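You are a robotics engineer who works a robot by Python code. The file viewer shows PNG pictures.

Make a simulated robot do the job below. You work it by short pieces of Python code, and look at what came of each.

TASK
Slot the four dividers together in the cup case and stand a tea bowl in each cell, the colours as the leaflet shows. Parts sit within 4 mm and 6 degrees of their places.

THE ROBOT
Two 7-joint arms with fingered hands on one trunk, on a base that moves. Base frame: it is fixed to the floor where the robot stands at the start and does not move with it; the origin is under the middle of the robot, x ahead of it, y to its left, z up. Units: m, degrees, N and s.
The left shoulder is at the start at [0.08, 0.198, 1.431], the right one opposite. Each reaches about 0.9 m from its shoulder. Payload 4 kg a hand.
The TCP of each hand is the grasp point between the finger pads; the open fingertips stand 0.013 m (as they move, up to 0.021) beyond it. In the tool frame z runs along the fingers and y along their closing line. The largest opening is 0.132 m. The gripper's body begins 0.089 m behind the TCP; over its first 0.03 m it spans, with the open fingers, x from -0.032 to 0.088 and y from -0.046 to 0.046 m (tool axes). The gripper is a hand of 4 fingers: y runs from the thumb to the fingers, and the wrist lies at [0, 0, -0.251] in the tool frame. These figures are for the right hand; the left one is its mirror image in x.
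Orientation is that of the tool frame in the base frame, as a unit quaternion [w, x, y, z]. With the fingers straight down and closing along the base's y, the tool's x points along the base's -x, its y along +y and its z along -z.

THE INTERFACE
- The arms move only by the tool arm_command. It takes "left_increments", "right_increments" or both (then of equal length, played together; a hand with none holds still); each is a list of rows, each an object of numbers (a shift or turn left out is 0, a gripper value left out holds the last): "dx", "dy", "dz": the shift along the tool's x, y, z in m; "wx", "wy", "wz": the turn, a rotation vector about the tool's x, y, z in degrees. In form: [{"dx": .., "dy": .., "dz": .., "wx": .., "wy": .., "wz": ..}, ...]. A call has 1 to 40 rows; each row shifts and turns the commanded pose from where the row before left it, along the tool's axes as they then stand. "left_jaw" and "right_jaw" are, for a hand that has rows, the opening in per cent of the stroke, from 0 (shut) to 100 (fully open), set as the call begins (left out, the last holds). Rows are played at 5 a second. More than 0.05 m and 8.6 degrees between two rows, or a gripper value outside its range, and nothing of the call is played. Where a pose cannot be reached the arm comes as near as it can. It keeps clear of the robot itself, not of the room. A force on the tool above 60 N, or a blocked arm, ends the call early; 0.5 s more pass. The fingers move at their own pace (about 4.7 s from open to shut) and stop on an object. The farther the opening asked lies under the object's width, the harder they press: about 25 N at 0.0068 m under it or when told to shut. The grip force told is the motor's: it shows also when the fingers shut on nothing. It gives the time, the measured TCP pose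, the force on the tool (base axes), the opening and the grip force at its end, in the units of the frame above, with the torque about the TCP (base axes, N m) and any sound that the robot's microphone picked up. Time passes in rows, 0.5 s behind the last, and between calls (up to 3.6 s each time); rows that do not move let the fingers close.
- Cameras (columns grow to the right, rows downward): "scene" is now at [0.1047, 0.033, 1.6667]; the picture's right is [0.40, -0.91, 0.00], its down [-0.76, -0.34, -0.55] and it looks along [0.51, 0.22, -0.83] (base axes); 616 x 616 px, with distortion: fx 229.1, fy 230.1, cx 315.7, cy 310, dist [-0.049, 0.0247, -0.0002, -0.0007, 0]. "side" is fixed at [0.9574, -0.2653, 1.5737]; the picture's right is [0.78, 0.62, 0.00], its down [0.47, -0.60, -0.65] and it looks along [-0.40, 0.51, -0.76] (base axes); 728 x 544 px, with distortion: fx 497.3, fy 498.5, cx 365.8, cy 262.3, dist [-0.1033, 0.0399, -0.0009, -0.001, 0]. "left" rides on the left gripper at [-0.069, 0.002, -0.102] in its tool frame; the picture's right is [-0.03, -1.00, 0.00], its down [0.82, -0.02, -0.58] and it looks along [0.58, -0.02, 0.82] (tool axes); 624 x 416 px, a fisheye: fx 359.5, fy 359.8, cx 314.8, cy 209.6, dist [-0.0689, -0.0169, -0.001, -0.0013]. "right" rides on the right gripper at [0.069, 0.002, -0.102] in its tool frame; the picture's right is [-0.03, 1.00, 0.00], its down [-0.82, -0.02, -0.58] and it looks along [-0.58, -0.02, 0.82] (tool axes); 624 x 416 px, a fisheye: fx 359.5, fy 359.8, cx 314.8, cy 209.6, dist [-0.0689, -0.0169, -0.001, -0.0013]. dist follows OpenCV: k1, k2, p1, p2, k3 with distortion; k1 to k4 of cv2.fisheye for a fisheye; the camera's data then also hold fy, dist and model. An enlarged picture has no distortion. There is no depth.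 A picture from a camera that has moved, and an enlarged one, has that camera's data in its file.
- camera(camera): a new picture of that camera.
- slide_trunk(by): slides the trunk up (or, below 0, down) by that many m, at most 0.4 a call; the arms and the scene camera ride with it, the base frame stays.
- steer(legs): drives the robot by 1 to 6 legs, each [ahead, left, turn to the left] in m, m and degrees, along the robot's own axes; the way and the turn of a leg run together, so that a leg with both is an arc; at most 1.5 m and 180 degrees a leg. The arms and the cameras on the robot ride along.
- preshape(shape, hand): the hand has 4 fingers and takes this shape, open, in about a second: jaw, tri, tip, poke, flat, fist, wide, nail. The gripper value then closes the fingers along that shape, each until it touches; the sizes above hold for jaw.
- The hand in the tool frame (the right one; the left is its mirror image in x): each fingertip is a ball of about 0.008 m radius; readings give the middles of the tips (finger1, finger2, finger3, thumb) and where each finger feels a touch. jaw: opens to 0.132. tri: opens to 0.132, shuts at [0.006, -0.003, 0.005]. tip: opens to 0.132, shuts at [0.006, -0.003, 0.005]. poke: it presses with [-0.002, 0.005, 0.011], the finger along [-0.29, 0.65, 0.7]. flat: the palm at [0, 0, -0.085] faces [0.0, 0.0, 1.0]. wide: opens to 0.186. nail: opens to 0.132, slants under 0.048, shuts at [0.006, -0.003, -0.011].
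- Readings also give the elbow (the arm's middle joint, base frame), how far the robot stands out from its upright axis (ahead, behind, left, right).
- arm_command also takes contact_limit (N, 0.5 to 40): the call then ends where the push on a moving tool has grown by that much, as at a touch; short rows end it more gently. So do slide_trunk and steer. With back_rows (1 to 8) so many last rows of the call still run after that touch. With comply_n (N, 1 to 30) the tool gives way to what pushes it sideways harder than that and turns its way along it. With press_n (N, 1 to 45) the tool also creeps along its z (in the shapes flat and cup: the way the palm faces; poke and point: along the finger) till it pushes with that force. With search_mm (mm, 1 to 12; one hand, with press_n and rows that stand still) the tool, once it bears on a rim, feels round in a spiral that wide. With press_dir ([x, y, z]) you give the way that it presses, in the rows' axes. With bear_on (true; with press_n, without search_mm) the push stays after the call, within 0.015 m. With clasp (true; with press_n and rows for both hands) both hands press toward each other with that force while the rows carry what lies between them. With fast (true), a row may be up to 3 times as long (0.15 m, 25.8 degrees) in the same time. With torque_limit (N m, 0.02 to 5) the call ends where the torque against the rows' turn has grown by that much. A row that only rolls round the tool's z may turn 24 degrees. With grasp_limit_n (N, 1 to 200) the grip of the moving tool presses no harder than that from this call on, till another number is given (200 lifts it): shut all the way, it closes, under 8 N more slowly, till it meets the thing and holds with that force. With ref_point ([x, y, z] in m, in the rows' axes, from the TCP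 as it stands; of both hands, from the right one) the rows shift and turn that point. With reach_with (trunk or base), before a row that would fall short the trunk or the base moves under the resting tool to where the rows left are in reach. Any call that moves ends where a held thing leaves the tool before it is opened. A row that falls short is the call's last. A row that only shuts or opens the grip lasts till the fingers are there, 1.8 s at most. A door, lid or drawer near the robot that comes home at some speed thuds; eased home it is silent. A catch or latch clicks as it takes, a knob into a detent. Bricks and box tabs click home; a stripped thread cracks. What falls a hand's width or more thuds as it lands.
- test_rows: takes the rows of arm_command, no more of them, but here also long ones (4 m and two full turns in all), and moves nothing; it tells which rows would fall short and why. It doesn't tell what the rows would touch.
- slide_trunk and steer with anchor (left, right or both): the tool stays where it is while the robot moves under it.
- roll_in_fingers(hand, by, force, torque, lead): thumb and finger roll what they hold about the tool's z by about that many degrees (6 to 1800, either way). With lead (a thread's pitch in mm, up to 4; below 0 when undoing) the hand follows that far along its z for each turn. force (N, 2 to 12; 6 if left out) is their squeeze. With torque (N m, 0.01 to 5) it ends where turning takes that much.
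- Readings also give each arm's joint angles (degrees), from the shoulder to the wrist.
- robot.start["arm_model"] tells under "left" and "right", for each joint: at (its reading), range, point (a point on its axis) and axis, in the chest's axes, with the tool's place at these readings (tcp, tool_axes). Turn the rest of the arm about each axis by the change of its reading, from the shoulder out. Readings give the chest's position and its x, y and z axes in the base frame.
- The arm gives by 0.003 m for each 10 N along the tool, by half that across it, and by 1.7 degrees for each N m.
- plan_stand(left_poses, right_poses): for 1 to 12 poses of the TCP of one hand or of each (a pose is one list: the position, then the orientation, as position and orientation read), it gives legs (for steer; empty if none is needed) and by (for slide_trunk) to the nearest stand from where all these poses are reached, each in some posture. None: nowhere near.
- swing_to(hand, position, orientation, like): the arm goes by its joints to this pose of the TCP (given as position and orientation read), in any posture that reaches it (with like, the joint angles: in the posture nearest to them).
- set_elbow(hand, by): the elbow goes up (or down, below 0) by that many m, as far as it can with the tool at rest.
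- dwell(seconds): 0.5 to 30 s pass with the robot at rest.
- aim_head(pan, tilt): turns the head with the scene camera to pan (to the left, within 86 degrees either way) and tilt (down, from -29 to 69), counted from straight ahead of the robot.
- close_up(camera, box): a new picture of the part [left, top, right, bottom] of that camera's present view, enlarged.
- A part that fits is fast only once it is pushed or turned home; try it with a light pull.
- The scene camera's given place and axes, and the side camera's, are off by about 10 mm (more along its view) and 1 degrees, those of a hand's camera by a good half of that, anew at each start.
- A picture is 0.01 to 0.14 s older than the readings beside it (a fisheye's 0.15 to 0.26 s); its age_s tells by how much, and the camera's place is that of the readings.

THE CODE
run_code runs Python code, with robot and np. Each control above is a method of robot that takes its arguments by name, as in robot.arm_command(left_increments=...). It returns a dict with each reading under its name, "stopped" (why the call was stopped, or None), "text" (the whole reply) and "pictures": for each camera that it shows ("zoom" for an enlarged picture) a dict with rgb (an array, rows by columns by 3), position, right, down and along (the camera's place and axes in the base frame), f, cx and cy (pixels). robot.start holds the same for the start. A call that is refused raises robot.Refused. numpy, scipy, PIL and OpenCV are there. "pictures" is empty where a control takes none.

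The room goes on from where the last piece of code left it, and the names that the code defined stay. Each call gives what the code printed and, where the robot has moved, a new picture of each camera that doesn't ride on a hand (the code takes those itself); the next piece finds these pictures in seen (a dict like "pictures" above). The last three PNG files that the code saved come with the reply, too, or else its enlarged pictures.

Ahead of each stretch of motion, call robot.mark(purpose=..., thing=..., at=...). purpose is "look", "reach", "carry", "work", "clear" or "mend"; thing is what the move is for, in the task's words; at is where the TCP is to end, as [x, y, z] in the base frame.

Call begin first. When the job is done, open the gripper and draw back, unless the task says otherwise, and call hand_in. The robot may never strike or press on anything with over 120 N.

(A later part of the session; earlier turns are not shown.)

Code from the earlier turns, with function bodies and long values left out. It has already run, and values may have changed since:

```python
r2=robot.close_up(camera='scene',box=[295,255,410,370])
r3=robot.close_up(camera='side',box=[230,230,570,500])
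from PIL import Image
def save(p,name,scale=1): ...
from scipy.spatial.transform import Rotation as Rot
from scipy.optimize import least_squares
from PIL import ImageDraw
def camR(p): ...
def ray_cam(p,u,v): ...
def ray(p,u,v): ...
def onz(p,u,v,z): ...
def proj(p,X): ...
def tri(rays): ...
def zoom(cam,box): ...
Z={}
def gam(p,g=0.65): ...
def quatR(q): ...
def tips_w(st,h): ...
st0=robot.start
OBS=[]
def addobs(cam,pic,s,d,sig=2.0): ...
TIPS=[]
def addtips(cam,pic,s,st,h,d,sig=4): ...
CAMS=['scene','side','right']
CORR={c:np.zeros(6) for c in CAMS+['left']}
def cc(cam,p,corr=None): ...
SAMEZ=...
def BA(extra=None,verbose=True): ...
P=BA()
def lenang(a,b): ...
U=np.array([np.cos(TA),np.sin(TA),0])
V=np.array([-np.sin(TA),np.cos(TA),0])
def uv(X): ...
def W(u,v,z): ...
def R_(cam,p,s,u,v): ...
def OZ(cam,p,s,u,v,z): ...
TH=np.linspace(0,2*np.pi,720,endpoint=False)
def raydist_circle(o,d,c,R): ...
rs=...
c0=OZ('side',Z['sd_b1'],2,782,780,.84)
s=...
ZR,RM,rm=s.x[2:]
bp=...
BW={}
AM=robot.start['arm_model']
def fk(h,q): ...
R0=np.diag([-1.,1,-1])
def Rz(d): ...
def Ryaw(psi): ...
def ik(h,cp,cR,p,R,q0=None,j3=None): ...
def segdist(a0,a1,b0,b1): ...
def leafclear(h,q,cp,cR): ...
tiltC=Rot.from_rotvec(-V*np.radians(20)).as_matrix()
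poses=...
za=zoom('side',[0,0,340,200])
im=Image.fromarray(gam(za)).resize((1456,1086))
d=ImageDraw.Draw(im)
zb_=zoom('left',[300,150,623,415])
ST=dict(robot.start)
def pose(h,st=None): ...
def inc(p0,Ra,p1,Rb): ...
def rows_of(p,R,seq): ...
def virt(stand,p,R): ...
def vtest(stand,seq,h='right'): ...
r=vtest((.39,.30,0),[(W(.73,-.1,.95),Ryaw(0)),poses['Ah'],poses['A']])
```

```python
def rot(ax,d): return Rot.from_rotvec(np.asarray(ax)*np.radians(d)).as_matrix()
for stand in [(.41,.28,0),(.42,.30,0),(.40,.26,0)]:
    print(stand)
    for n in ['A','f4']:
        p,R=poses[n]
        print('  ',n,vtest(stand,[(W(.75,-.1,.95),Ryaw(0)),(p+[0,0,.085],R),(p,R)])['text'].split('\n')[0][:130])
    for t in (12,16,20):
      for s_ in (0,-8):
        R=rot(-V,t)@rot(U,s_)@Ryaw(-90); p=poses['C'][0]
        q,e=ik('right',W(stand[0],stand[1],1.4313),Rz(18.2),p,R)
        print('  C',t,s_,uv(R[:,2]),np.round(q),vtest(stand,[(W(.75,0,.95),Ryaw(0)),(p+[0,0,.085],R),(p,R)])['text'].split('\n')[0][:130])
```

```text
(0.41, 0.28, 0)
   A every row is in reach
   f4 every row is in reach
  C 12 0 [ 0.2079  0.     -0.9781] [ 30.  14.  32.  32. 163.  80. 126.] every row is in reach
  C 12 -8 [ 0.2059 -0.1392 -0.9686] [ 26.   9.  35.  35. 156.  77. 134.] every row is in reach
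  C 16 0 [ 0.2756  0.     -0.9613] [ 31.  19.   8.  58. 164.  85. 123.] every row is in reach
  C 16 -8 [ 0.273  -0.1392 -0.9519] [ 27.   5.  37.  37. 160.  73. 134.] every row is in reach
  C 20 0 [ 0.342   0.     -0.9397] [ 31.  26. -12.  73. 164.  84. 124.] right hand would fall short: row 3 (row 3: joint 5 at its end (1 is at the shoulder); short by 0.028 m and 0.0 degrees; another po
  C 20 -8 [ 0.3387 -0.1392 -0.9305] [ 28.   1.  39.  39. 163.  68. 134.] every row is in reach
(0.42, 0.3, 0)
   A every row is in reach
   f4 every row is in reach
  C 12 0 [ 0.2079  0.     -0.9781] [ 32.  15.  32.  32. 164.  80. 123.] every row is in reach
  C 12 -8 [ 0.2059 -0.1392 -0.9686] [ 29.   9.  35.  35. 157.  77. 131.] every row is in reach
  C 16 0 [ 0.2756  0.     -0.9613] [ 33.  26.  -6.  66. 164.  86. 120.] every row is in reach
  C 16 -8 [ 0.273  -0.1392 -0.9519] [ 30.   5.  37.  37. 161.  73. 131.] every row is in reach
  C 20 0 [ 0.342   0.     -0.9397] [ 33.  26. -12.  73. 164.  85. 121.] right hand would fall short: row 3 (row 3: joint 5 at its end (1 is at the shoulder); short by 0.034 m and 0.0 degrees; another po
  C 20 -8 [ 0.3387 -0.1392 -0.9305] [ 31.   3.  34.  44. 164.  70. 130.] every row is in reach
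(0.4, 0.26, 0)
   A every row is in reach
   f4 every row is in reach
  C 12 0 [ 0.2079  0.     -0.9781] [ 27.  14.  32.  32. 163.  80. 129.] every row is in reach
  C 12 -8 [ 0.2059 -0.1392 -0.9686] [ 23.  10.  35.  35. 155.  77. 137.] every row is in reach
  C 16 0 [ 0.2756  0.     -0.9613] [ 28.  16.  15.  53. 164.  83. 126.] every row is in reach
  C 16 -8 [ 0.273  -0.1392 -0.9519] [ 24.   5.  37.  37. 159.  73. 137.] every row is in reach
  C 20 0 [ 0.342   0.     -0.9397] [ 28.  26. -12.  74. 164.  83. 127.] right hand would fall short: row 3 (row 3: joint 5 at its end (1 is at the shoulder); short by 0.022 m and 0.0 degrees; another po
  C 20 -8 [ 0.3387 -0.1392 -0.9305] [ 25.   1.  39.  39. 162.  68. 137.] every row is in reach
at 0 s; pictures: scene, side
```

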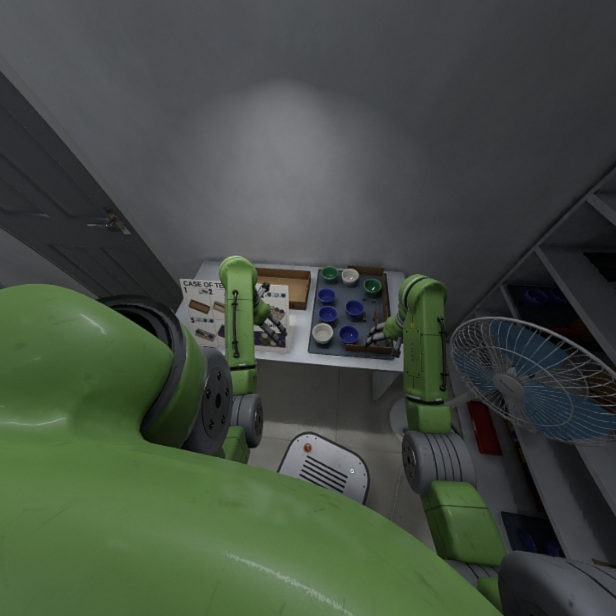

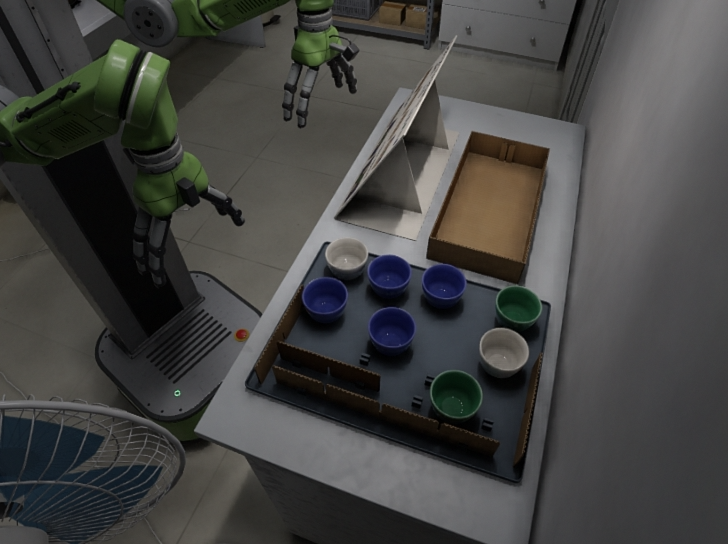

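```python
from scipy.spatial.transform import Slerp
LOG=[]
def upd(r,quiet=False,h='right'):
    global ST
    ST={**ST,**{k:v for k,v in r.items() if k!='pictures'}}; LOG.append(ST)
    if not quiet: show(r,h)
    return r
def yawof(R):
    x=uv(R[:,0]); return np.degrees(np.arctan2(-x[1],-x[0]))
def show(r=None,h='right'):
    r=r or ST; p,R=pose(h)
    cp=np.array(ST['chest position']); cR=np.array(ST['chest axes']).T
    print(f"t={ST['clock']} stop={r.get('stopped')} uvz={uv(p)} yaw={yawof(R):.2f} zax={uv(R[:,2])} F={uv(ST[h+'_ft_force']).round(1)} T={uv(ST[h+'_wrist_torque']).round(2)} w={ST[h+'_width']} g={ST[h+'_grip_force']}")
    print('    q',ST[h+'_joint angles'],'leaf',np.round(leafclear(h,ST[h+'_joint angles'],cp,cR),3),'chest',uv(cp),{k:v for k,v in r.items() if k not in st0 and k!='pictures'})
def plan(p,R,way,v=0.04,w=7.0,blend=0.03,acc=0.012):
    """rounded polyline through way=[(p,R),...], eased at both ends"""
    Ps=np.array([p]+[a for a,_ in way]); Rs=Rot.from_matrix(np.array([R]+[b for _,b in way]))
    L=np.array([max(np.linalg.norm(Ps[i+1]-Ps[i]),np.degrees((Rs[i].inv()*Rs[i+1]).magnitude())/w*v,1e-6) for i in range(len(way))])
    s=np.r_[0,np.cumsum(L)]; sl=Slerp(s,Rs)
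    def lin(x): return np.array([np.interp(x,s,Ps[:,k]) for k in range(3)])
    def at(x):
        for i in range(1,len(s)-1):
            b=min(blend,L[i-1]/2,L[i]/2)
            if abs(x-s[i])<b:
                t=(x-s[i]+b)/(2*b); return (1-t)**2*lin(s[i]-b)+2*t*(1-t)*Ps[i]+t*t*lin(s[i]+b)
        return lin(x)
    n=1
    while True:
        k=np.arange(1,n+1); st=np.minimum(v,acc*np.minimum(k-.3,n+1-k-.5))
        if st.sum()>=s[-1]: break
        n+=1
    xs=np.minimum(np.cumsum(st)/st.sum()*s[-1],s[-1])
    return [(at(x),sl(x).as_matrix()) for x in xs]
def lin_n(p,R,p1,R1,n):
    sl=Slerp([0,1],Rot.from_matrix(np.array([R,R1]))); t=(1-np.cos(np.pi*np.arange(1,n+1)/n))/2
    return [(p+(p1-p)*x,sl(min(x,1)).as_matrix()) for x in t]
pl,Rl=pose('left'); pr,Rr=pose('right')
tl=np.array([.34,.41,1.085]); tr=np.array([.45,-.11,1.085])
rl=rows_of(pl,Rl,lin_n(pl,Rl,tl,Rz(25)@R0,6)); rr=rows_of(pr,Rr,lin_n(pr,Rr,tr,R0,6))
t=robot.test_rows(left_increments=rl,right_increments=rr)['text']; print(t)
if t.startswith('every'):
    robot.mark(purpose='reach',thing='long divider',at=tr.tolist())
    r=upd(robot.arm_command(left_increments=rl,right_increments=rr)); print(r['text'])
```

```text
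every row is in reach
left fingertips at the last pose, as now bent (base frame): [[0.325, 0.484, 1.081], [0.292, 0.469, 1.081], [0.355, 0.335, 1.081], [0.387, 0.35, 1.081]]
right fingertips at the last pose, as now bent (base frame): [[0.432, -0.037, 1.081], [0.468, -0.037, 1.081], [0.468, -0.185, 1.081], [0.432, -0.185, 1.081]]
t=2.5 stop=None uvz=[ 0.3933 -0.2465  1.0871] yaw=-18.20 zax=[-0.0025 -0.0013 -1.    ] F=[ 0.1 -1.2  0.5] T=[ 0.02 -0.01  0.  ] w=0.1316 g=0.0
    q [-13.2, -26.3, 88.0, 54.8, 111.1, 158.1, 34.3] leaf [0.558 0.679] chest [0.0028 0.     1.433 ] {"left joints allow a turn about the tool's z of": [320.0, 0.0], "right joints allow a turn about the tool's z of": [140.0, -210.0]}
clock: 2.5
left_position: [0.339, 0.409, 1.0861]
left_orientation: [-0.002, -0.216, 0.976, -0.001]
left_ft_force: [-0.3, 0.9, 0.1]
left_wrist_torque: [0.01, 0.0, -0.03]
left_width: 0.1318
left_grip_force: 0.0
left_shape: jaw
left_fingertips: [[-0.0179, 0.0742, 0.0039], [0.0179, 0.0737, 0.006], [0.0181, -0.074, 0.0049], [-0.0182, -0.0736, 0.0051]]
left_joint angles: [39.3, -40.1, 92.1, 65.4, 72.2, -161.7, 147.9]
left_elbow: [0.1188, 0.2281, 1.2315]
right_position: [0.4506, -0.1113, 1.0871]
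right_orientation: [-0.001, 0.0, 1.0, -0.001]
right_ft_force: [0.5, -1.1, 0.5]
right_wrist_torque: [0.02, 0.0, 0.0]
right_width: 0.1316
right_grip_force: 0.0
right_shape: jaw
right_fingertips: [[0.0184, 0.0735, 0.0049], [-0.018, 0.075, 0.0047], [-0.0178, -0.074, 0.0051], [0.0182, -0.0739, 0.0042]]
right_joint angles: [-13.2, -26.3, 88.0, 54.8, 111.1, 158.1, 34.3]
right_elbow: [0.1683, -0.1789, 1.2335]
left joints allow a turn about the tool's z of: [320.0, 0.0]
right joints allow a turn about the tool's z of: [140.0, -210.0]
trunk travel left (down, up): [-0.84, 0.0]
robot x, y, heading: [0.0038, 0.0032, -0.1]
stands out: [0.512, 0.275, 0.496, 0.278]
chest position: [0.0026, 0.0009, 1.433]
chest axes: [[1.0, 0.0, -0.0014], [0.0, 1.0, -0.0006], [0.0014, 0.0006, 1.0]]
head pan, tilt: [23.8, 56.3]
at 3 s; pictures: scene, side
```

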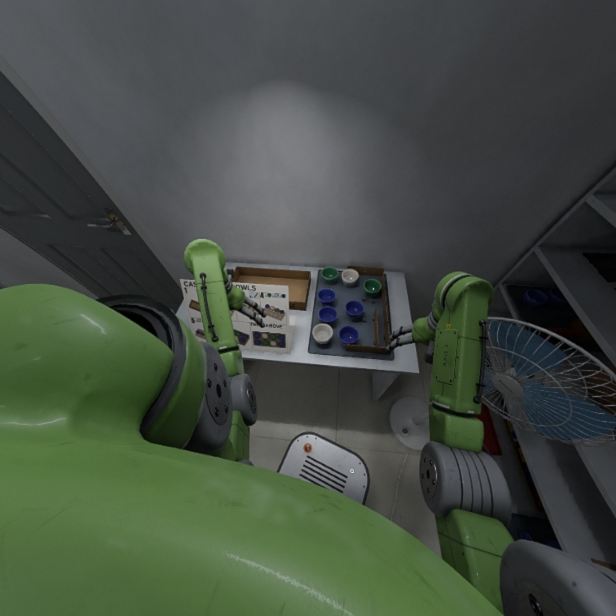

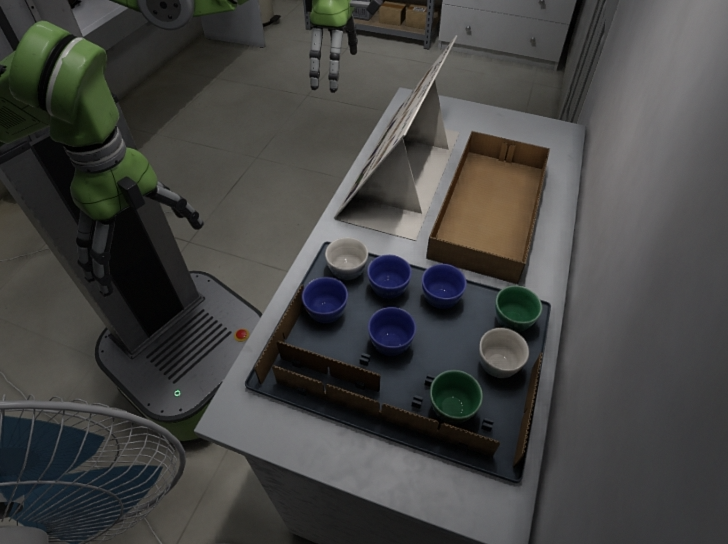

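```python
st1=dict(ST)
Z['sc1_case']=zoom('scene',[222,250,292,320])
Z['r1_near']=zoom('right',[290,95,525,320])
th=np.radians(18.3); A=np.array([[np.sin(th),-(1-np.cos(th))],[1-np.cos(th),np.sin(th)]])/th
al=np.linalg.solve(A,W(.41,.275,0)[:2]-[.003,.002]); print(al)
robot.mark(purpose='reach',thing='long divider',at=W(.86,.165,1.087).tolist())
r=upd(robot.steer(legs=[[float(al[0]),float(al[1]),18.3]])); print(r['text'])
r=upd(robot.aim_head(pan=-12,tilt=64))
```

```text
[0.3599 0.336 ]
t=6.0 stop=None uvz=[0.8631 0.1576 1.0857] yaw=0.10 zax=[-0.0023 -0.0017 -1.    ] F=[0.6 0.9 0.2] T=[ 0.01 -0.03  0.  ] w=0.1316 g=0.1
    q [-13.2, -26.3, 88.0, 54.7, 111.1, 158.1, 34.3] leaf [0.214 0.211] chest [0.4128 0.2677 1.4335] {}
clock: 6.0
left_position: [0.5002, 0.8771, 1.0848]
left_orientation: [-0.001, -0.369, 0.929, -0.001]
left_ft_force: [0.5, 0.1, 0.0]
left_wrist_torque: [-0.03, -0.03, 0.02]
left_width: 0.1318
left_grip_force: 0.2
left_shape: jaw
left_fingertips: [[-0.0179, 0.0742, 0.0039], [0.0179, 0.0737, 0.006], [0.0181, -0.074, 0.0049], [-0.0182, -0.0736, 0.0051]]
left_joint angles: [39.3, -40.0, 92.1, 65.3, 72.2, -161.7, 147.9]
left_elbow: [0.3462, 0.6347, 1.2308]
right_position: [0.7707, 0.4193, 1.0857]
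right_orientation: [-0.001, -0.159, 0.987, -0.001]
right_ft_force: [0.3, 1.0, 0.2]
right_wrist_torque: [0.02, -0.02, 0.0]
right_width: 0.1316
right_grip_force: 0.1
right_shape: jaw
right_fingertips: [[0.0184, 0.0735, 0.0049], [-0.018, 0.075, 0.0047], [-0.0178, -0.074, 0.0051], [0.0182, -0.0739, 0.0042]]
right_joint angles: [-13.2, -26.3, 88.0, 54.7, 111.1, 158.1, 34.3]
right_elbow: [0.5228, 0.2635, 1.2338]
trunk travel left (down, up): [-0.842, -0.002]
robot x, y, heading: [0.3068, 0.3802, 18.5]
stands out: [0.514, 0.275, 0.497, 0.277]
chest position: [0.3085, 0.3832, 1.4335]
chest axes: [[0.949, 0.3154, -0.0023], [-0.3154, 0.949, -0.0015], [0.0017, 0.0021, 1.0]]
head pan, tilt: [23.8, 56.3]
t=7.4 stop=None uvz=[0.8616 0.1567 1.0868] yaw=0.10 zax=[-0.0023 -0.0017 -1.    ] F=[ 0.6  0.9 -0.1] T=[-0.01 -0.03  0.01] w=0.1316 g=0.0
    q [-13.2, -26.3, 88.0, 54.7, 111.1, 158.1, 34.3] leaf [0.214 0.211] chest [0.4129 0.2654 1.4327] {}
at 7 s; pictures: scene, side, 073_zoom.png, 074_zoom.png
```

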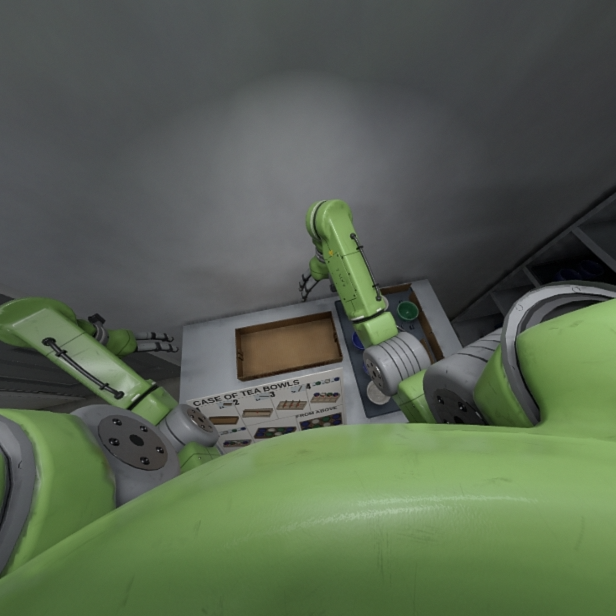

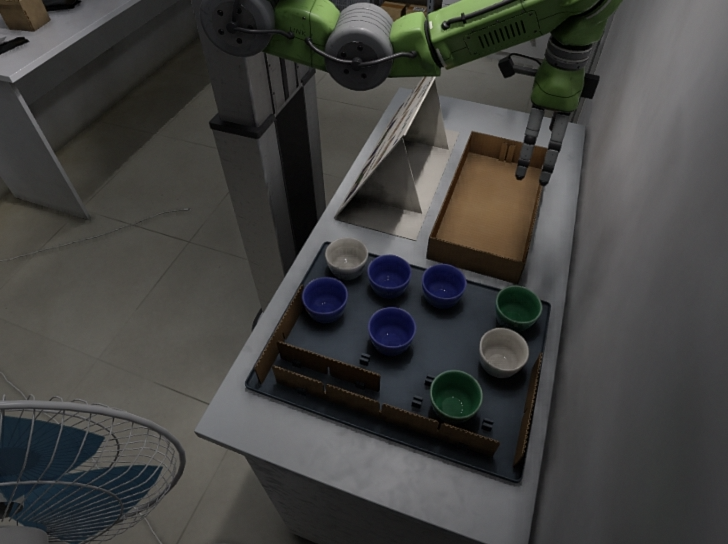

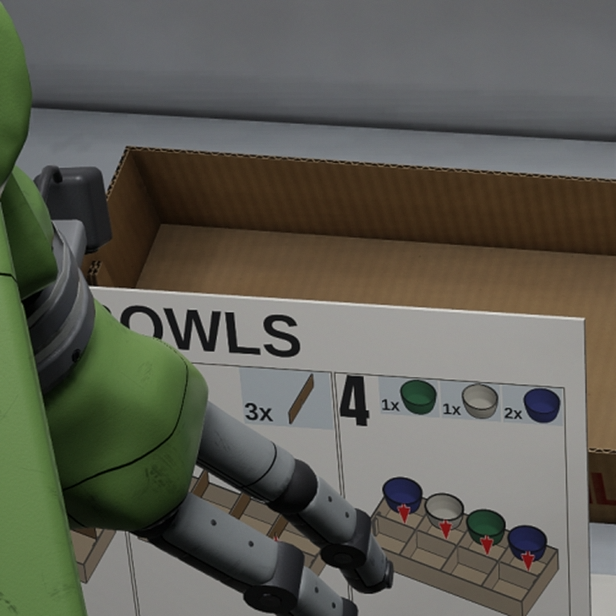

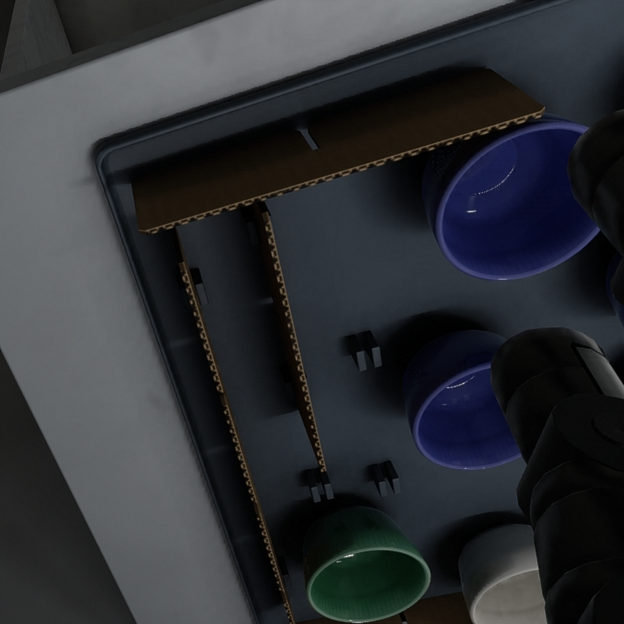

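```python
st2=dict(ST)
Z['sc2_L']=zoom('scene',[212,315,284,387]); save(gam(Z['sc2_L']),'a.png',2)
Z['sc2_R']=zoom('scene',[285,280,370,370]); save(gam(Z['sc2_R']),'b.png',2)
Z['r2_case']=zoom('right',[130,0,500,130]); save(gam(Z['r2_case']),'c.png',2)
Z['sd2_rh']=zoom('side',[490,110,600,195])
for n in ['K_tnl','K_tfl']: print(n,proj(cc('scene',Z['sc2_L']),P[n])*2)
for n in ['K_tnr','K_tfr','F_tr']: print(n,proj(cc('scene',Z['sc2_R']),P[n])*2,proj(cc('right',Z['r2_case']),P[n])*2)
print(proj(cc('scene',Z['sc2_R']),tips_w(st2,'right'))*2)
print(uv(Z['sc2_L']['position']),uv(Z['sc2_R']['position']),uv(seen['scene']['position']))
```

```text
K_tnl [[ 443.8169 1082.9287]]
K_tfl [[406.7082 239.7171]]
K_tnr [[ 834.0696 1058.7515]] [[510.9967  39.4775]]
K_tfr [[669.1466 421.6127]] [[553.1015 797.717 ]]
F_tr [[ 826.1749 1209.0783]] [[  1123.497 -10372.695]]
[[291.3856 261.6895]
 [254.2605 121.9312]
 [908.4622   0.4839]
 [953.1528 132.1893]]
[0.51   0.2526 1.6594] [0.51   0.2526 1.6594] [0.51   0.2526 1.6594]
at 7 s; pictures: a.png, b.png, c.png
```

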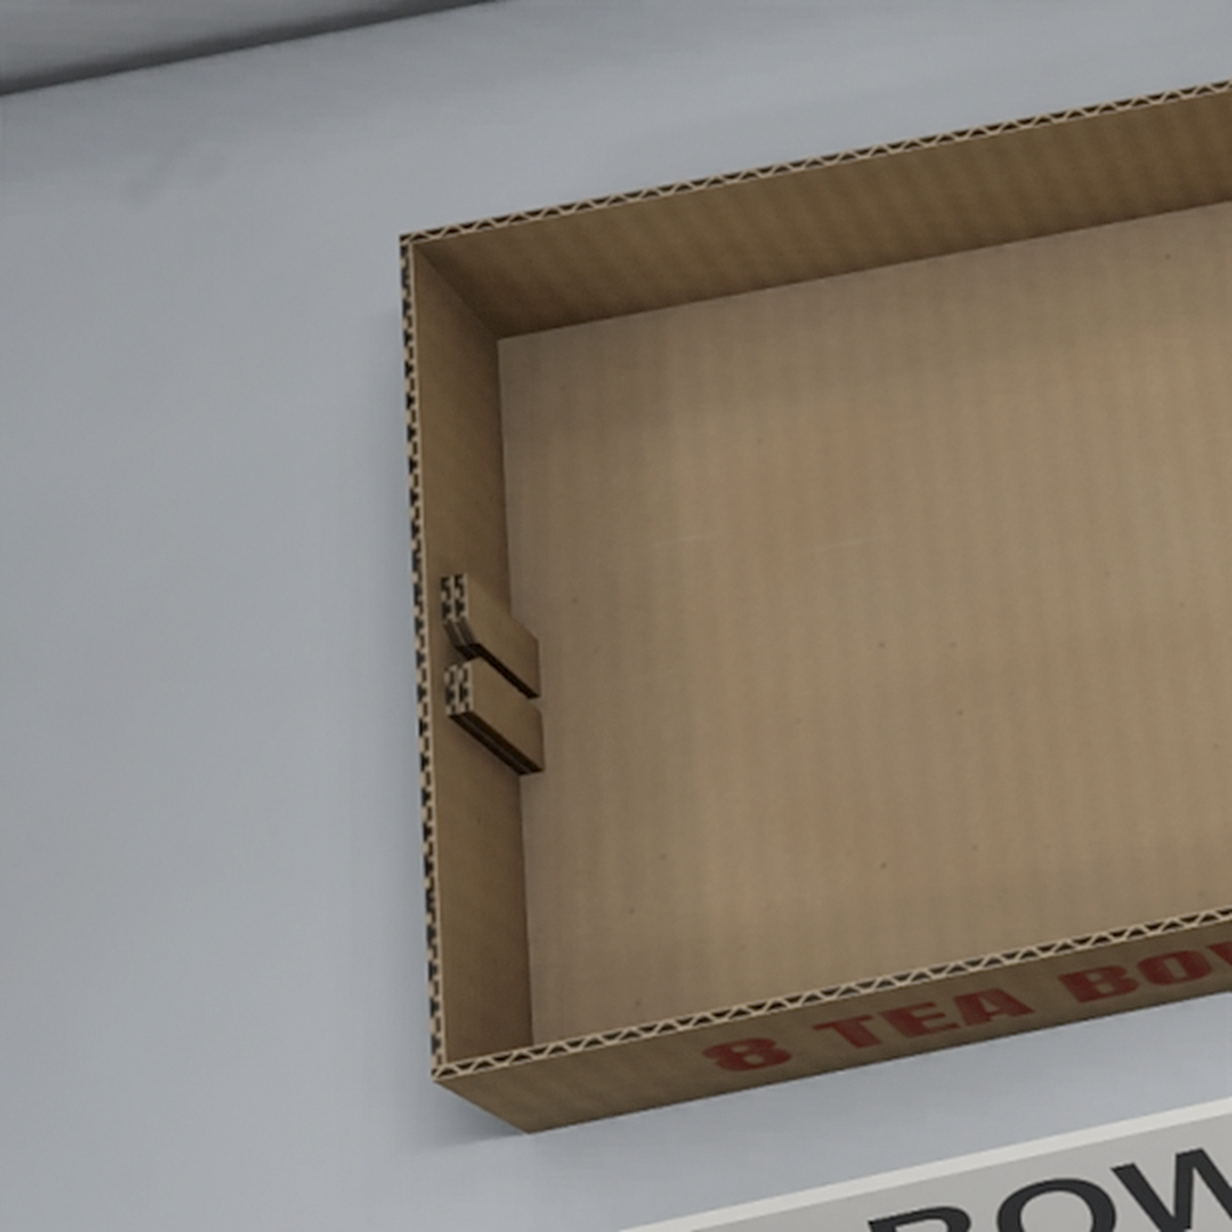

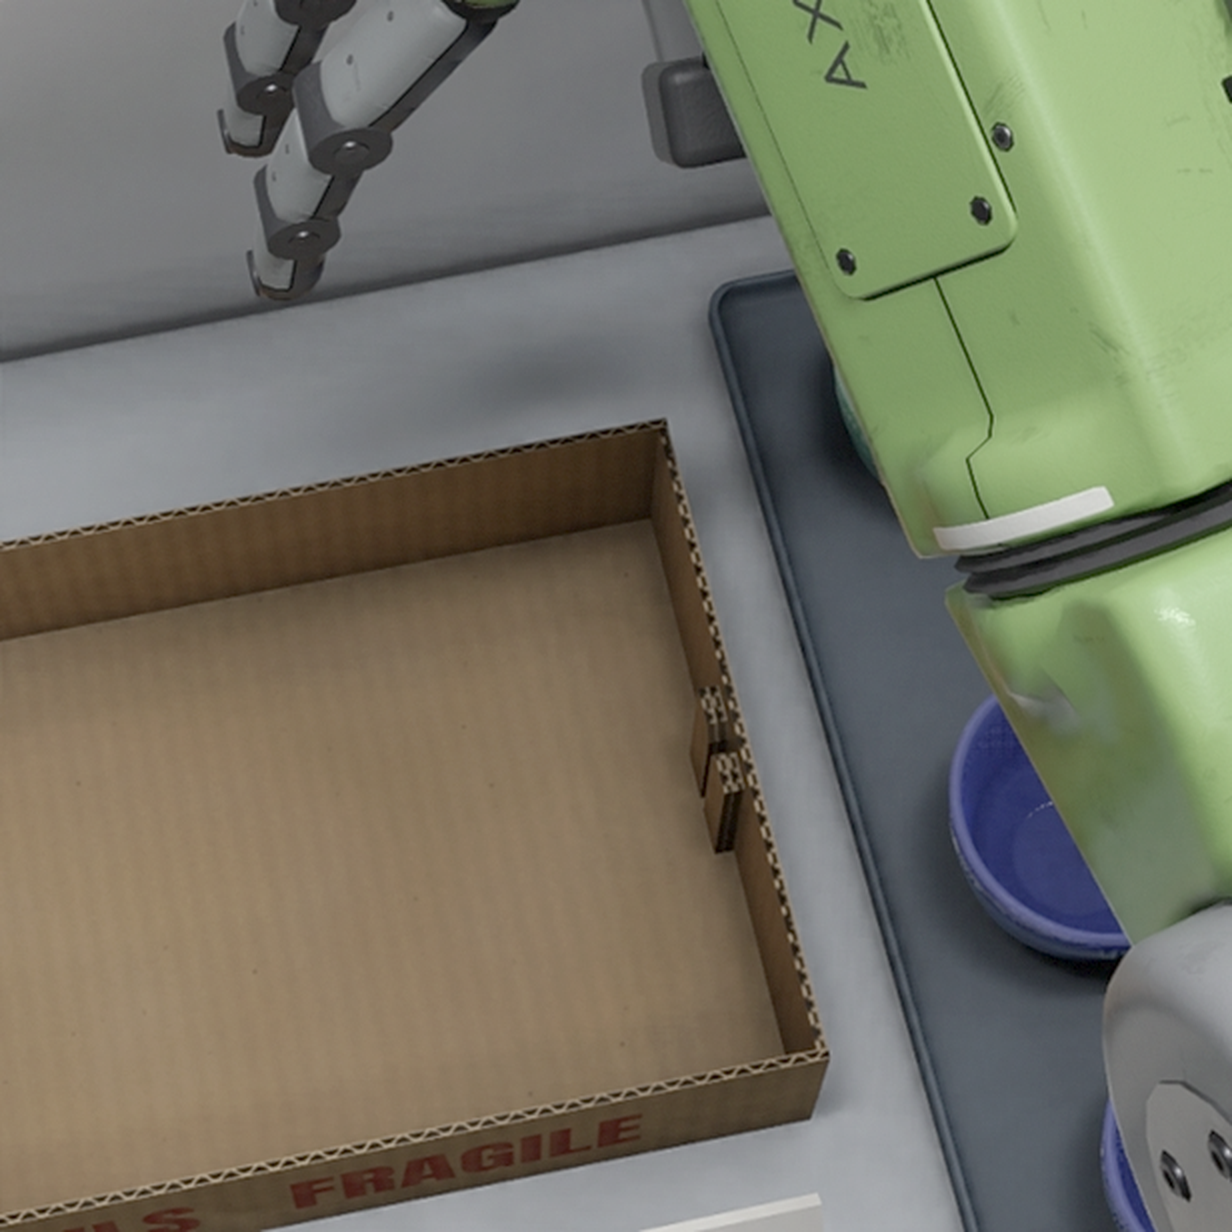

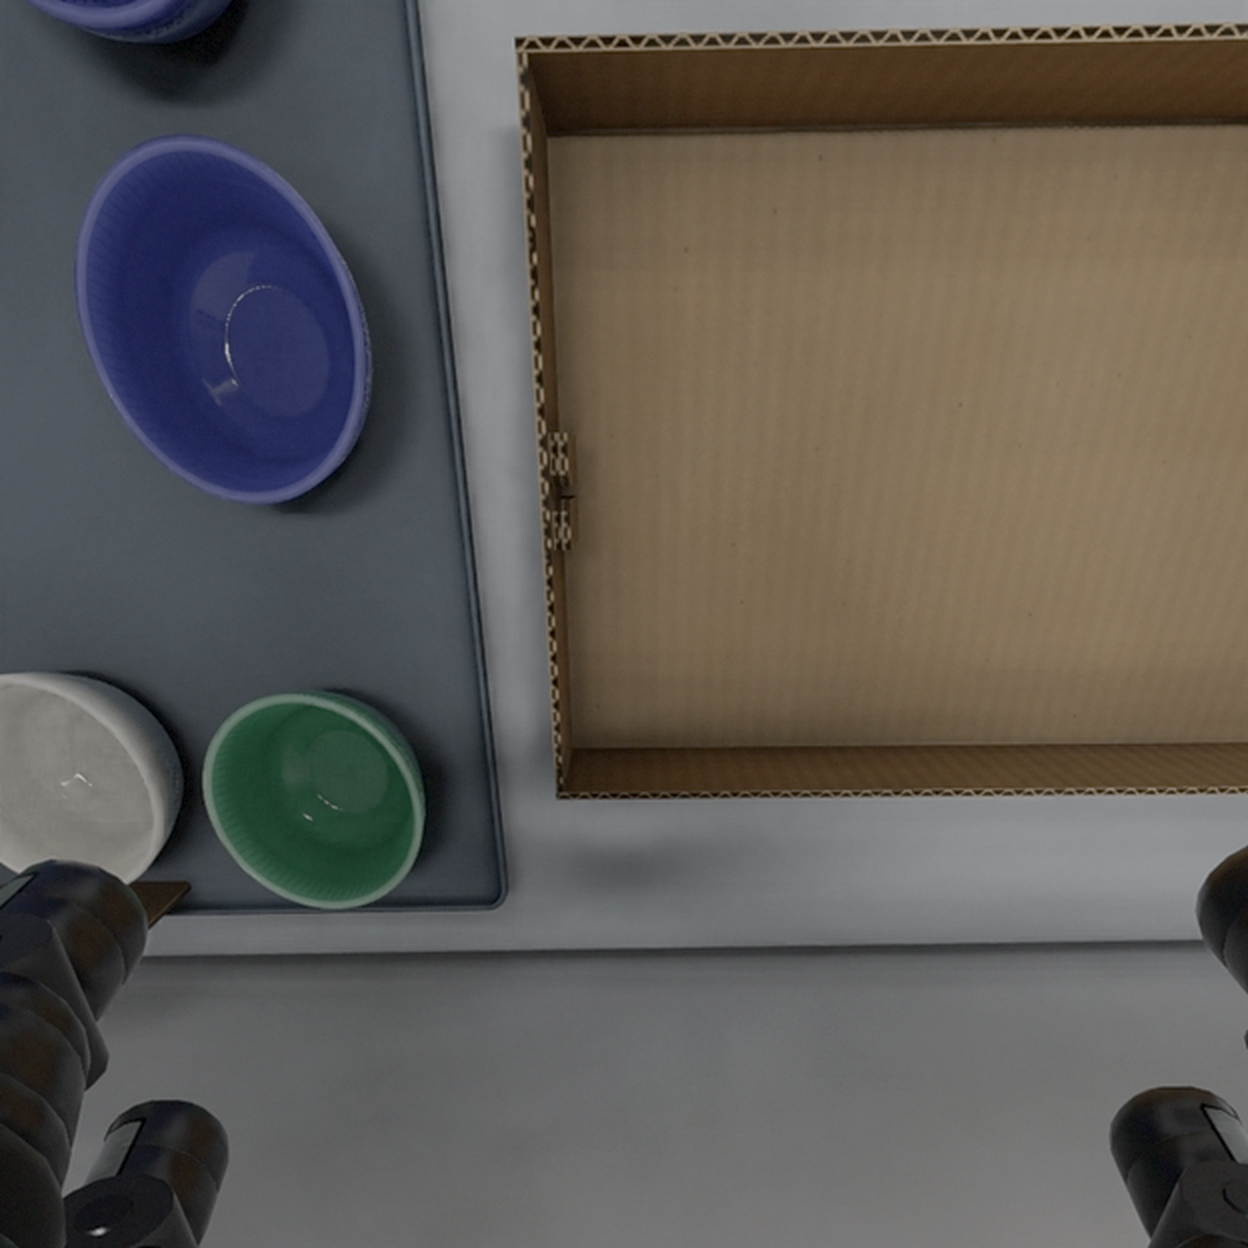

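```python
addobs('scene',Z['sc2_L'],2,dict(K_tnl=(432.5,1081),K_tfl=(399,235),K_ffl=(498,338),RL_tf=(467,572),RL_tn=(475,711),RL_bfi=(540,696),RL_bni=(542,715),RL_bno=(544,770),K_bnl=(529,1134)),1.2)
addobs('scene',Z['sc2_R'],2,dict(K_tnr=(830,1058),K_tfr=(665.5,418.5),K_bnr=(811,1118),F_tr=(821,1207),K_ffr=(652,518),RR_tf=(700,690),RR_tn=(722,794)),1.2)
addobs('right',Z['r2_case'],2,dict(K_tnr=(515,38),K_tfr=(556,799),K_ffr=(572,748),RR_tf=(570,549),RR_tn=(568,433)),1.0)
addobs('side',Z['sd_case'],1.5,dict(RL_tn=(549,137),RL_tf=(606,149),RL_bno=(530,212),RL_bni=(554,217),RL_bfi=(562,219),K_ffl=(727,250)),1.2)
addobs('scene',Z['sc1_case'],1,dict(K_tfl=(126,147),K_ffl=(160,224),F_tr=(583,322)),1.5)
addobs('right',Z['r1_near'],1,dict(A_tl=(540,115),A_tr=(148,231),A_bl=(490,69),A_br=(132,181),A_s=(314,149),L_tn=(184,268),B_tn=(267,219),B_tf=(323,469)),1.5)
addtips('scene',Z['sc2_R'],2,st2,'right',{0:(288,266),1:(251,125)},3)
SAMEZ[2].append('K_bnl'); SAMEZ+= [['K_ffl','K_ffr','RL_bfi','RL_bni','RL_bno'],['RL_tf','RL_tn','RR_tf','RR_tn']]
VC={}
def vkey(cam,p): return (cam,)+tuple(np.round(p['position'],4))
def cc(cam,p,corr=None,vc=None):
    c=(corr or CORR)[cam]+(VC if vc is None else vc).get(vkey(cam,p),0); R=camR(p); q=dict(p)
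    q['position']=np.array(p['position'])+R@c[:3]
    R2=R@Rot.from_rotvec(c[3:]).as_matrix()
    q['right'],q['down'],q['along']=R2.T; return q
def BA(verbose=True):
    names=sorted({o[2] for o in OBS}); X0=[]
    for n in names:
        rs=[ray(cc(o[0],o[1]),o[3],o[4]) for o in OBS if o[2]==n]
        if len({tuple(np.round(r[0],3)) for r in rs})>1: X0.append(tri(rs)[0])
        else: o,d=rs[0]; X0.append(o+d*(0.79-o[2])/d[2])
    views=sorted({vkey(o[0],o[1]) for o in OBS if o[0]!='side'}); nc=len(CAMS); nv=len(views)
    x0=np.r_[np.concatenate([CORR[c] for c in CAMS]),np.zeros(6*nv),0,0,np.ravel(X0)]
    def un(x): 
        k=6*(nc+nv); return {c:x[6*i:6*i+6] for i,c in enumerate(CAMS)},{c:x[6*(nc+i):6*(nc+i)+6] for i,c in enumerate(views)},x[k:k+2],dict(zip(names,x[k+2:].reshape(-1,3)))
    groups={}
    for o in OBS: groups.setdefault((o[0],o[1]['f'],o[1]['cx'],o[1]['cy'],tuple(o[1]['position'])),[]).append(o)
    def res(x,show=False):
        C,Vc,t,P=un(x); r=[]
        for g in groups.values():
            e=(proj(cc(g[0][0],g[0][1],C,Vc),np.array([P[o[2]] for o in g]))-np.array([[o[3],o[4]] for o in g]))/np.array([[o[5]] for o in g])
            r+=list(e.ravel())
            if show:
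                for o,ee in zip(g,e):
                    if np.abs(ee).max()>1.5: print('  big',o[0],o[2],ee*o[5])
        for cam,p,pos,R,tp,u,v,s in TIPS:
            w=pos+R@(tp+[0,np.sign(tp[1])*t[0],t[1]])
            e=(proj(cc(cam,p,C,Vc if cam=='scene' else {}),w)[0]-[u,v])/s; r+=list(e)
            if show and np.abs(e).max()>1.5: print('  tip',cam,e*s)
        for c in CAMS:
            k=0.6 if c in('right','left') else 1
            r+=list(C[c][:3]/(k*np.array([.007,.007,.012])))+list(C[c][3:]/(k*np.radians(.8)))
        for c in Vc.values(): r+=list(c[:3]/.0008)+list(c[3:]/np.radians(.08))
        r+=list(t/.003)
        for g in SAMEZ:
            z=np.array([P[n][2] for n in g if n in P]); r+=list((z-z.mean())/.0004)
        for a in ('nr','fr','nl'): r+=list((P['K_t'+a]-P['K_b'+a])[:2]/.0003)
        r+=list((P['K_tnr']-P['K_tfr']-P['K_tnl']+P['K_tfl'])[:2]/.0003)
        a=P['K_tfr']-P['K_tnr'];b=P['K_tnl']-P['K_tnr'];r.append(a@b/np.linalg.norm(b)/.0003)
        return np.array(r)
    s=least_squares(res,x0,loss='soft_l1',x_scale=0.01,max_nfev=14)
    C,Vc,t,P=un(s.x); res(s.x,True); CORR.update(C); VC.update(Vc)
    sd=np.sqrt(np.diag(np.linalg.pinv(s.jac.T@s.jac))); sC,_,_,sP=un(sd)
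    print('cost',s.cost,len(s.fun),'tip',t)
    for c in CAMS: print(c,C[c][:3]*1000,np.degrees(C[c][3:]),'+-',sC[c][:3]*1000,np.degrees(sC[c][3:]))
    if verbose:
        for n in names: print(n,uv(P[n]),(sP[n]*1000).round(1))
    return P
P=BA()
for a,b in [('L_tn','L_tf'),('B_tn','B_tf'),('A_tr','A_tl'),('C_tr','C_tl'),('K_tnr','K_tfr'),('K_tnr','K_tnl'),('K_tnr','K_tfl'),('RL_tf','RL_tn'),('RR_tf','RR_tn'),('RL_bfi','RL_bni')]: x=lenang(a,b); print(a,b,x[0],x[1],uv(x[2]))
save(gam(Z['sd2_rh']),'a.png',2); print(proj(cc('side',Z['sd2_rh']),tips_w(st2,'right'))*2)
```

```text
big scene B_tn [-0.3482 -3.3796]
cost 22.659777572625707 373 tip [ 0.0004 -0.0008]
scene [-0.7422 -3.1731 -9.8362] [ 0.7523 -0.992   0.3824] +- [2.1583 2.2784 2.7056] [0.1336 0.1552 0.1157]
side [-0.0938  0.5844 -2.1249] [-0.4834 -0.3382  0.0848] +- [2.5716 2.5818 2.6807] [0.131  0.1536 0.098 ]
right [-4.2465 -0.9106  7.0452] [ 0.1757 -0.2147 -0.3087] +- [0.7415 1.6152 2.2744] [0.1281 0.147  0.1159]
A_bl [ 0.517  -0.0679  0.7888] [1.2 1.2 3.7]
A_br [ 0.5162 -0.2535  0.7888] [1.6 0.9 3.7]
A_s [ 0.5174 -0.1611  0.8154] [0.9 0.8 3. ]
A_tl [ 0.5193 -0.0701  0.8441] [0.7 0.8 2.8]
A_tr [ 0.5183 -0.2506  0.844 ] [0.9 0.8 2.8]
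B_tf [ 0.7128 -0.194   0.844 ] [1.1 0.8 2.8]
B_tn [ 0.5308 -0.1943  0.844 ] [0.8 0.7 2.8]
C1l [ 0.672  -0.1447  0.8017] [1.  0.9 2.8]
C1r [ 0.6718 -0.1537  0.8017] [1.  0.8 2.8]
C2l [ 0.7916 -0.1448  0.8016] [1.2 1.  2.8]
C2r [ 0.7916 -0.154   0.8017] [1.5 1.1 2.8]
C3l [ 0.7819 -0.1892  0.8017] [1.3 1.  2.8]
C3r [ 0.7821 -0.1985  0.8017] [1.3 1.  2.8]
C_s [ 0.9555 -0.1541  0.8155] [1.5 1.2 3. ]
C_tl [ 0.9583 -0.0635  0.8441] [1.4 1.2 2.8]
C_tr [ 0.9571 -0.2446  0.844 ] [1.7 1.2 2.8]
F_base [0.6723 0.1647 0.783 ] [1.  1.4 3.1]
F_br [0.4806 0.1637 0.7865] [1.  1.3 3.2]
F_foot [0.6618 0.2469 0.7843] [1.1 2.  3.2]
F_pnr [0.495  0.1797 0.8122] [0.9 1.3 3.1]
F_tl [0.6302 0.5835 1.045 ] [1.6 2.2 2.8]
F_tr [0.631  0.1648 1.045 ] [0.7 0.7 2.8]
K_bfr [0.9015 0.1223 0.7808] [1.  1.  2.9]
K_bnl [0.7112 0.5105 0.7808] [1.1 1.4 2.9]
K_bnr [0.7076 0.124  0.7808] [0.9 0.8 2.9]
K_ffl [0.9021 0.5052 0.7842] [1.3 1.8 3.1]
K_ffr [0.8985 0.1249 0.7842] [1.3 1.1 3.1]
K_tfl [0.9052 0.5087 0.8461] [1.2 1.5 2.9]
K_tfr [0.9015 0.1223 0.8461] [1.  0.9 2.8]
K_tnl [0.7112 0.5105 0.8461] [1.1 1.4 2.9]
K_tnr [0.7076 0.1241 0.8461] [0.8 0.8 2.8]
L_tf [ 0.9187 -0.2388  0.8439] [1.5 1.1 2.8]
L_tn [ 0.545  -0.2391  0.844 ] [0.9 0.7 2.8]
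RL_bfi [0.8102 0.5007 0.7842] [1.2 1.6 3.1]
RL_bni [0.8055 0.5006 0.7843] [1.2 1.6 3.1]
RL_bno [0.7922 0.5009 0.7842] [1.2 1.6 3.1]
RL_tf [0.8242 0.5005 0.8362] [1.2 1.6 3.1]
RL_tn [0.7921 0.5005 0.8362] [1.1 1.5 3.1]
RR_tf [0.8203 0.1315 0.8362] [1.  0.9 3.1]
RR_tn [0.7887 0.1327 0.8362] [0.9 0.9 3.1]
T_fr [ 0.9971 -0.366   0.7808] [2.9 1.4 2.9]
T_nr [ 0.4509 -0.3662  0.7807] [1.3 1.3 2.9]
L_tn L_tf 0.3737 18.26 [ 0.7318 -0.2389  0.844 ]
B_tn B_tf 0.182 18.28 [ 0.6218 -0.1941  0.844 ]
A_tr A_tl 0.1805 107.88 [ 0.5188 -0.1603  0.844 ]
C_tr C_tl 0.1811 107.82 [ 0.9577 -0.1541  0.8441]
K_tnr K_tfr 0.194 17.67 [0.8046 0.1232 0.8461]
K_tnr K_tnl 0.3865 107.67 [0.7094 0.3173 0.8461]
K_tnr K_tfl 0.4324 81.01 [0.8064 0.3164 0.8461]
RL_tf RL_tn 0.0321 -161.91 [0.8082 0.5005 0.8362]
RR_tf RR_tn 0.0316 -164.03 [0.8045 0.1321 0.8362]
RL_bfi RL_bni 0.0046 -160.12 [0.8079 0.5007 0.7842]
[[562.9073 172.0707]
 [832.5984 217.1721]
 [694.694  885.2924]
 [401.735  814.2621]]
at 7 s; pictures: a.png
```

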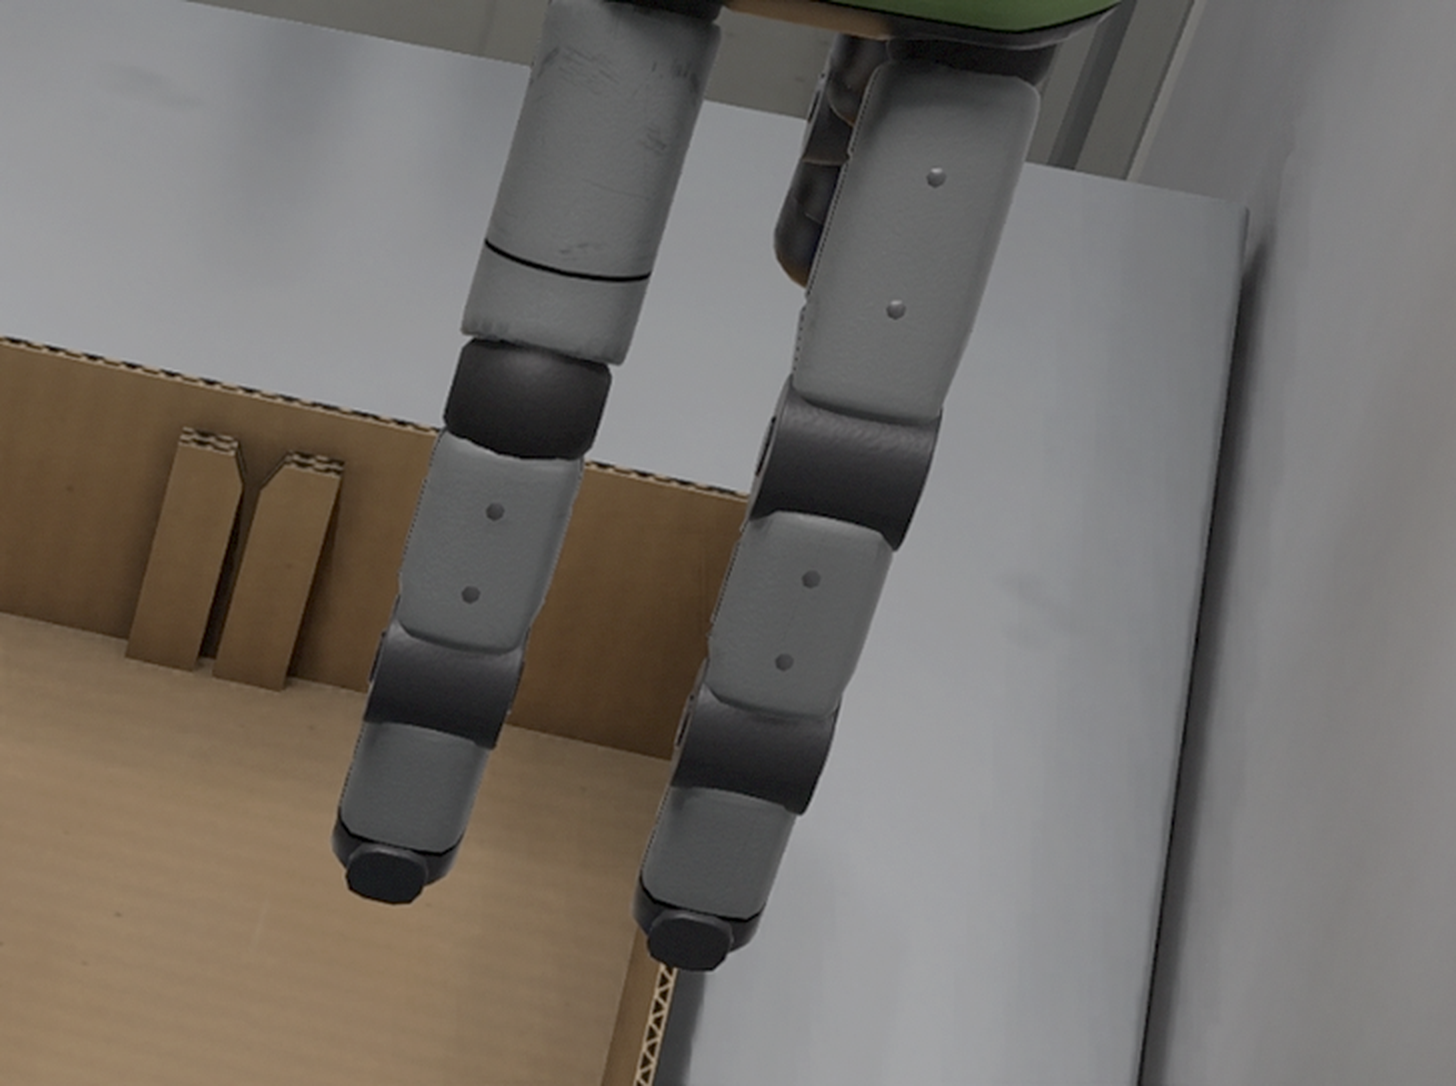

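```python
addtips('side',Z['sd2_rh'],2,st2,'right',{2:(696,906),3:(396,835)},4)
CMD={'right':[W(.8623,.1571,1.0862),pose('right')[1]]}
def fkw(h='right',st=None):
    st=st or ST; cp=np.array(st['chest position']); cR=np.array(st['chest axes']).T
    a,b,_,_=fk(h,st[h+'_joint angles']); return cp+cR@a,cR@b
def go(way,jaw=None,v=0.04,w=7.0,blend=0.03,acc=0.012,hold=0,pre=0,gain=0.3,test=True,h='right',seq=None,**kw):
    p,R=CMD[h]
    seq=[(p,R)]*pre+(seq if seq is not None else (plan(p,R,way,v,w,blend,acc) if way else []))
    seq+= [seq[-1] if seq else (p,R)]*hold
    rows=rows_of(p,R,seq)
    if test and way:
        t=robot.test_rows(**{h+'_increments':rows})['text']
        if not t.startswith('every'): raise Exception(t)
    a={h+'_increments':rows}
    if jaw is not None: a[h+'_jaw']=float(jaw/0.132*100)
    r=robot.arm_command(**a,**kw); upd(r,h=h)
    pm,Rm=pose(h); pe,Re=seq[-1]
    dr=Rot.from_matrix(Rm@Re.T).as_rotvec()
    print('    rows',len(rows),'meas-cmd mm',(uv(pm-pe)*1000).round(1),'deg',np.degrees(uv(dr)).round(2))
    if r['stopped']: CMD[h]=[pm,Rm]
    else: CMD[h]=[pe+gain*(pm-pe),Rot.from_rotvec(dr*(0.7 if gain else 0)).as_matrix()@Re]
    return r
Lc=W(.7318,-.2389,.844)
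robot.mark(purpose='reach',thing='long divider',at=(Lc+[0,0,-.010]).tolist())
r=go([(W(.78,-.10,1.03),Ryaw(0)),(Lc+[0,0,.10],Ryaw(0.05)),(Lc+[0,0,.030],Ryaw(0.05))],jaw=0.026,blend=.07,hold=2)
st3=dict(ST); print(ST['right_fingertips'])
def zoomat(cam,X,half,p=None):
    p=p or robot.camera(camera=cam)['pictures'][cam]
    c=proj(cc(cam,p),X)[0]; H,Wd=p['rgb'].shape[:2]; hy=half*(.746 if cam=='side' else 1)
    return zoom(cam,[max(0,c[0]-half),max(0,c[1]-hy),min(Wd,c[0]+half),min(H,c[1]+hy)])
Z['sd3']=zoomat('side',Lc+[0,0,.04],70); save(gam(Z['sd3']),'a.png',2)
Z['r3']=zoom('right',[165,0,465,300]); save(gam(Z['r3']),'b.png',2)
print(proj(cc('side',Z['sd3']),tips_w(st3,'right'))*2)
print(proj(cc('right',Z['r3']),tips_w(st3,'right'))*2)
print(proj(cc('right',Z['r3']),[P[k] for k in ['L_tf','B_tf','C3l','C3r','C2l','C2r','C_tr']])*2)
```

```text
t=9.2 stop=None uvz=[0.8202 0.0289 1.061 ] yaw=0.10 zax=[-0.002   0.0003 -1.    ] F=[0.3 0.1 0. ] T=[ 0.    0.01 -0.01] w=0.0371 g=2.8
    q [7.2, -41.4, 89.0, 66.6, 116.6, 151.8, 19.4] leaf [0.216 0.227] chest [0.4126 0.2652 1.4327] {'right hand out of reach, approached as far as the arm can': "row 6 (row 6: the arm would meet the robot's body; short by 0.032 m and 0.0 degrees)", "right joints allow a turn about the tool's z of": [160.0, 0.0]}
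    rows 19 meas-cmd mm [ 88.4 267.8 187. ] deg [0.02 0.11 0.05]
[[0.0183, 0.0244, 0.006], [-0.0182, 0.0252, 0.0057], [-0.0172, -0.0254, 0.006], [0.0181, -0.0298, 0.0065]]
[[ 1814.549  -1495.8833]
 [ 2057.3333 -1444.7671]
 [ 1991.0178 -1220.0127]
 [ 1741.9214 -1256.2809]]
[[ 949.1867  699.0714]
 [ 910.7303 1000.4715]
 [ 457.9433  997.1211]
 [ 373.8171  708.1309]]
[[-217.4434  767.2044]
 [-443.2571 -131.3347]
 [-162.6809  237.2024]
 [-196.7976  238.6404]
 [  13.3203  274.3725]
 [ -20.0693  275.4524]
 [-183.6234  872.0297]]
at 9 s; pictures: scene, side, a.png, b.png
```

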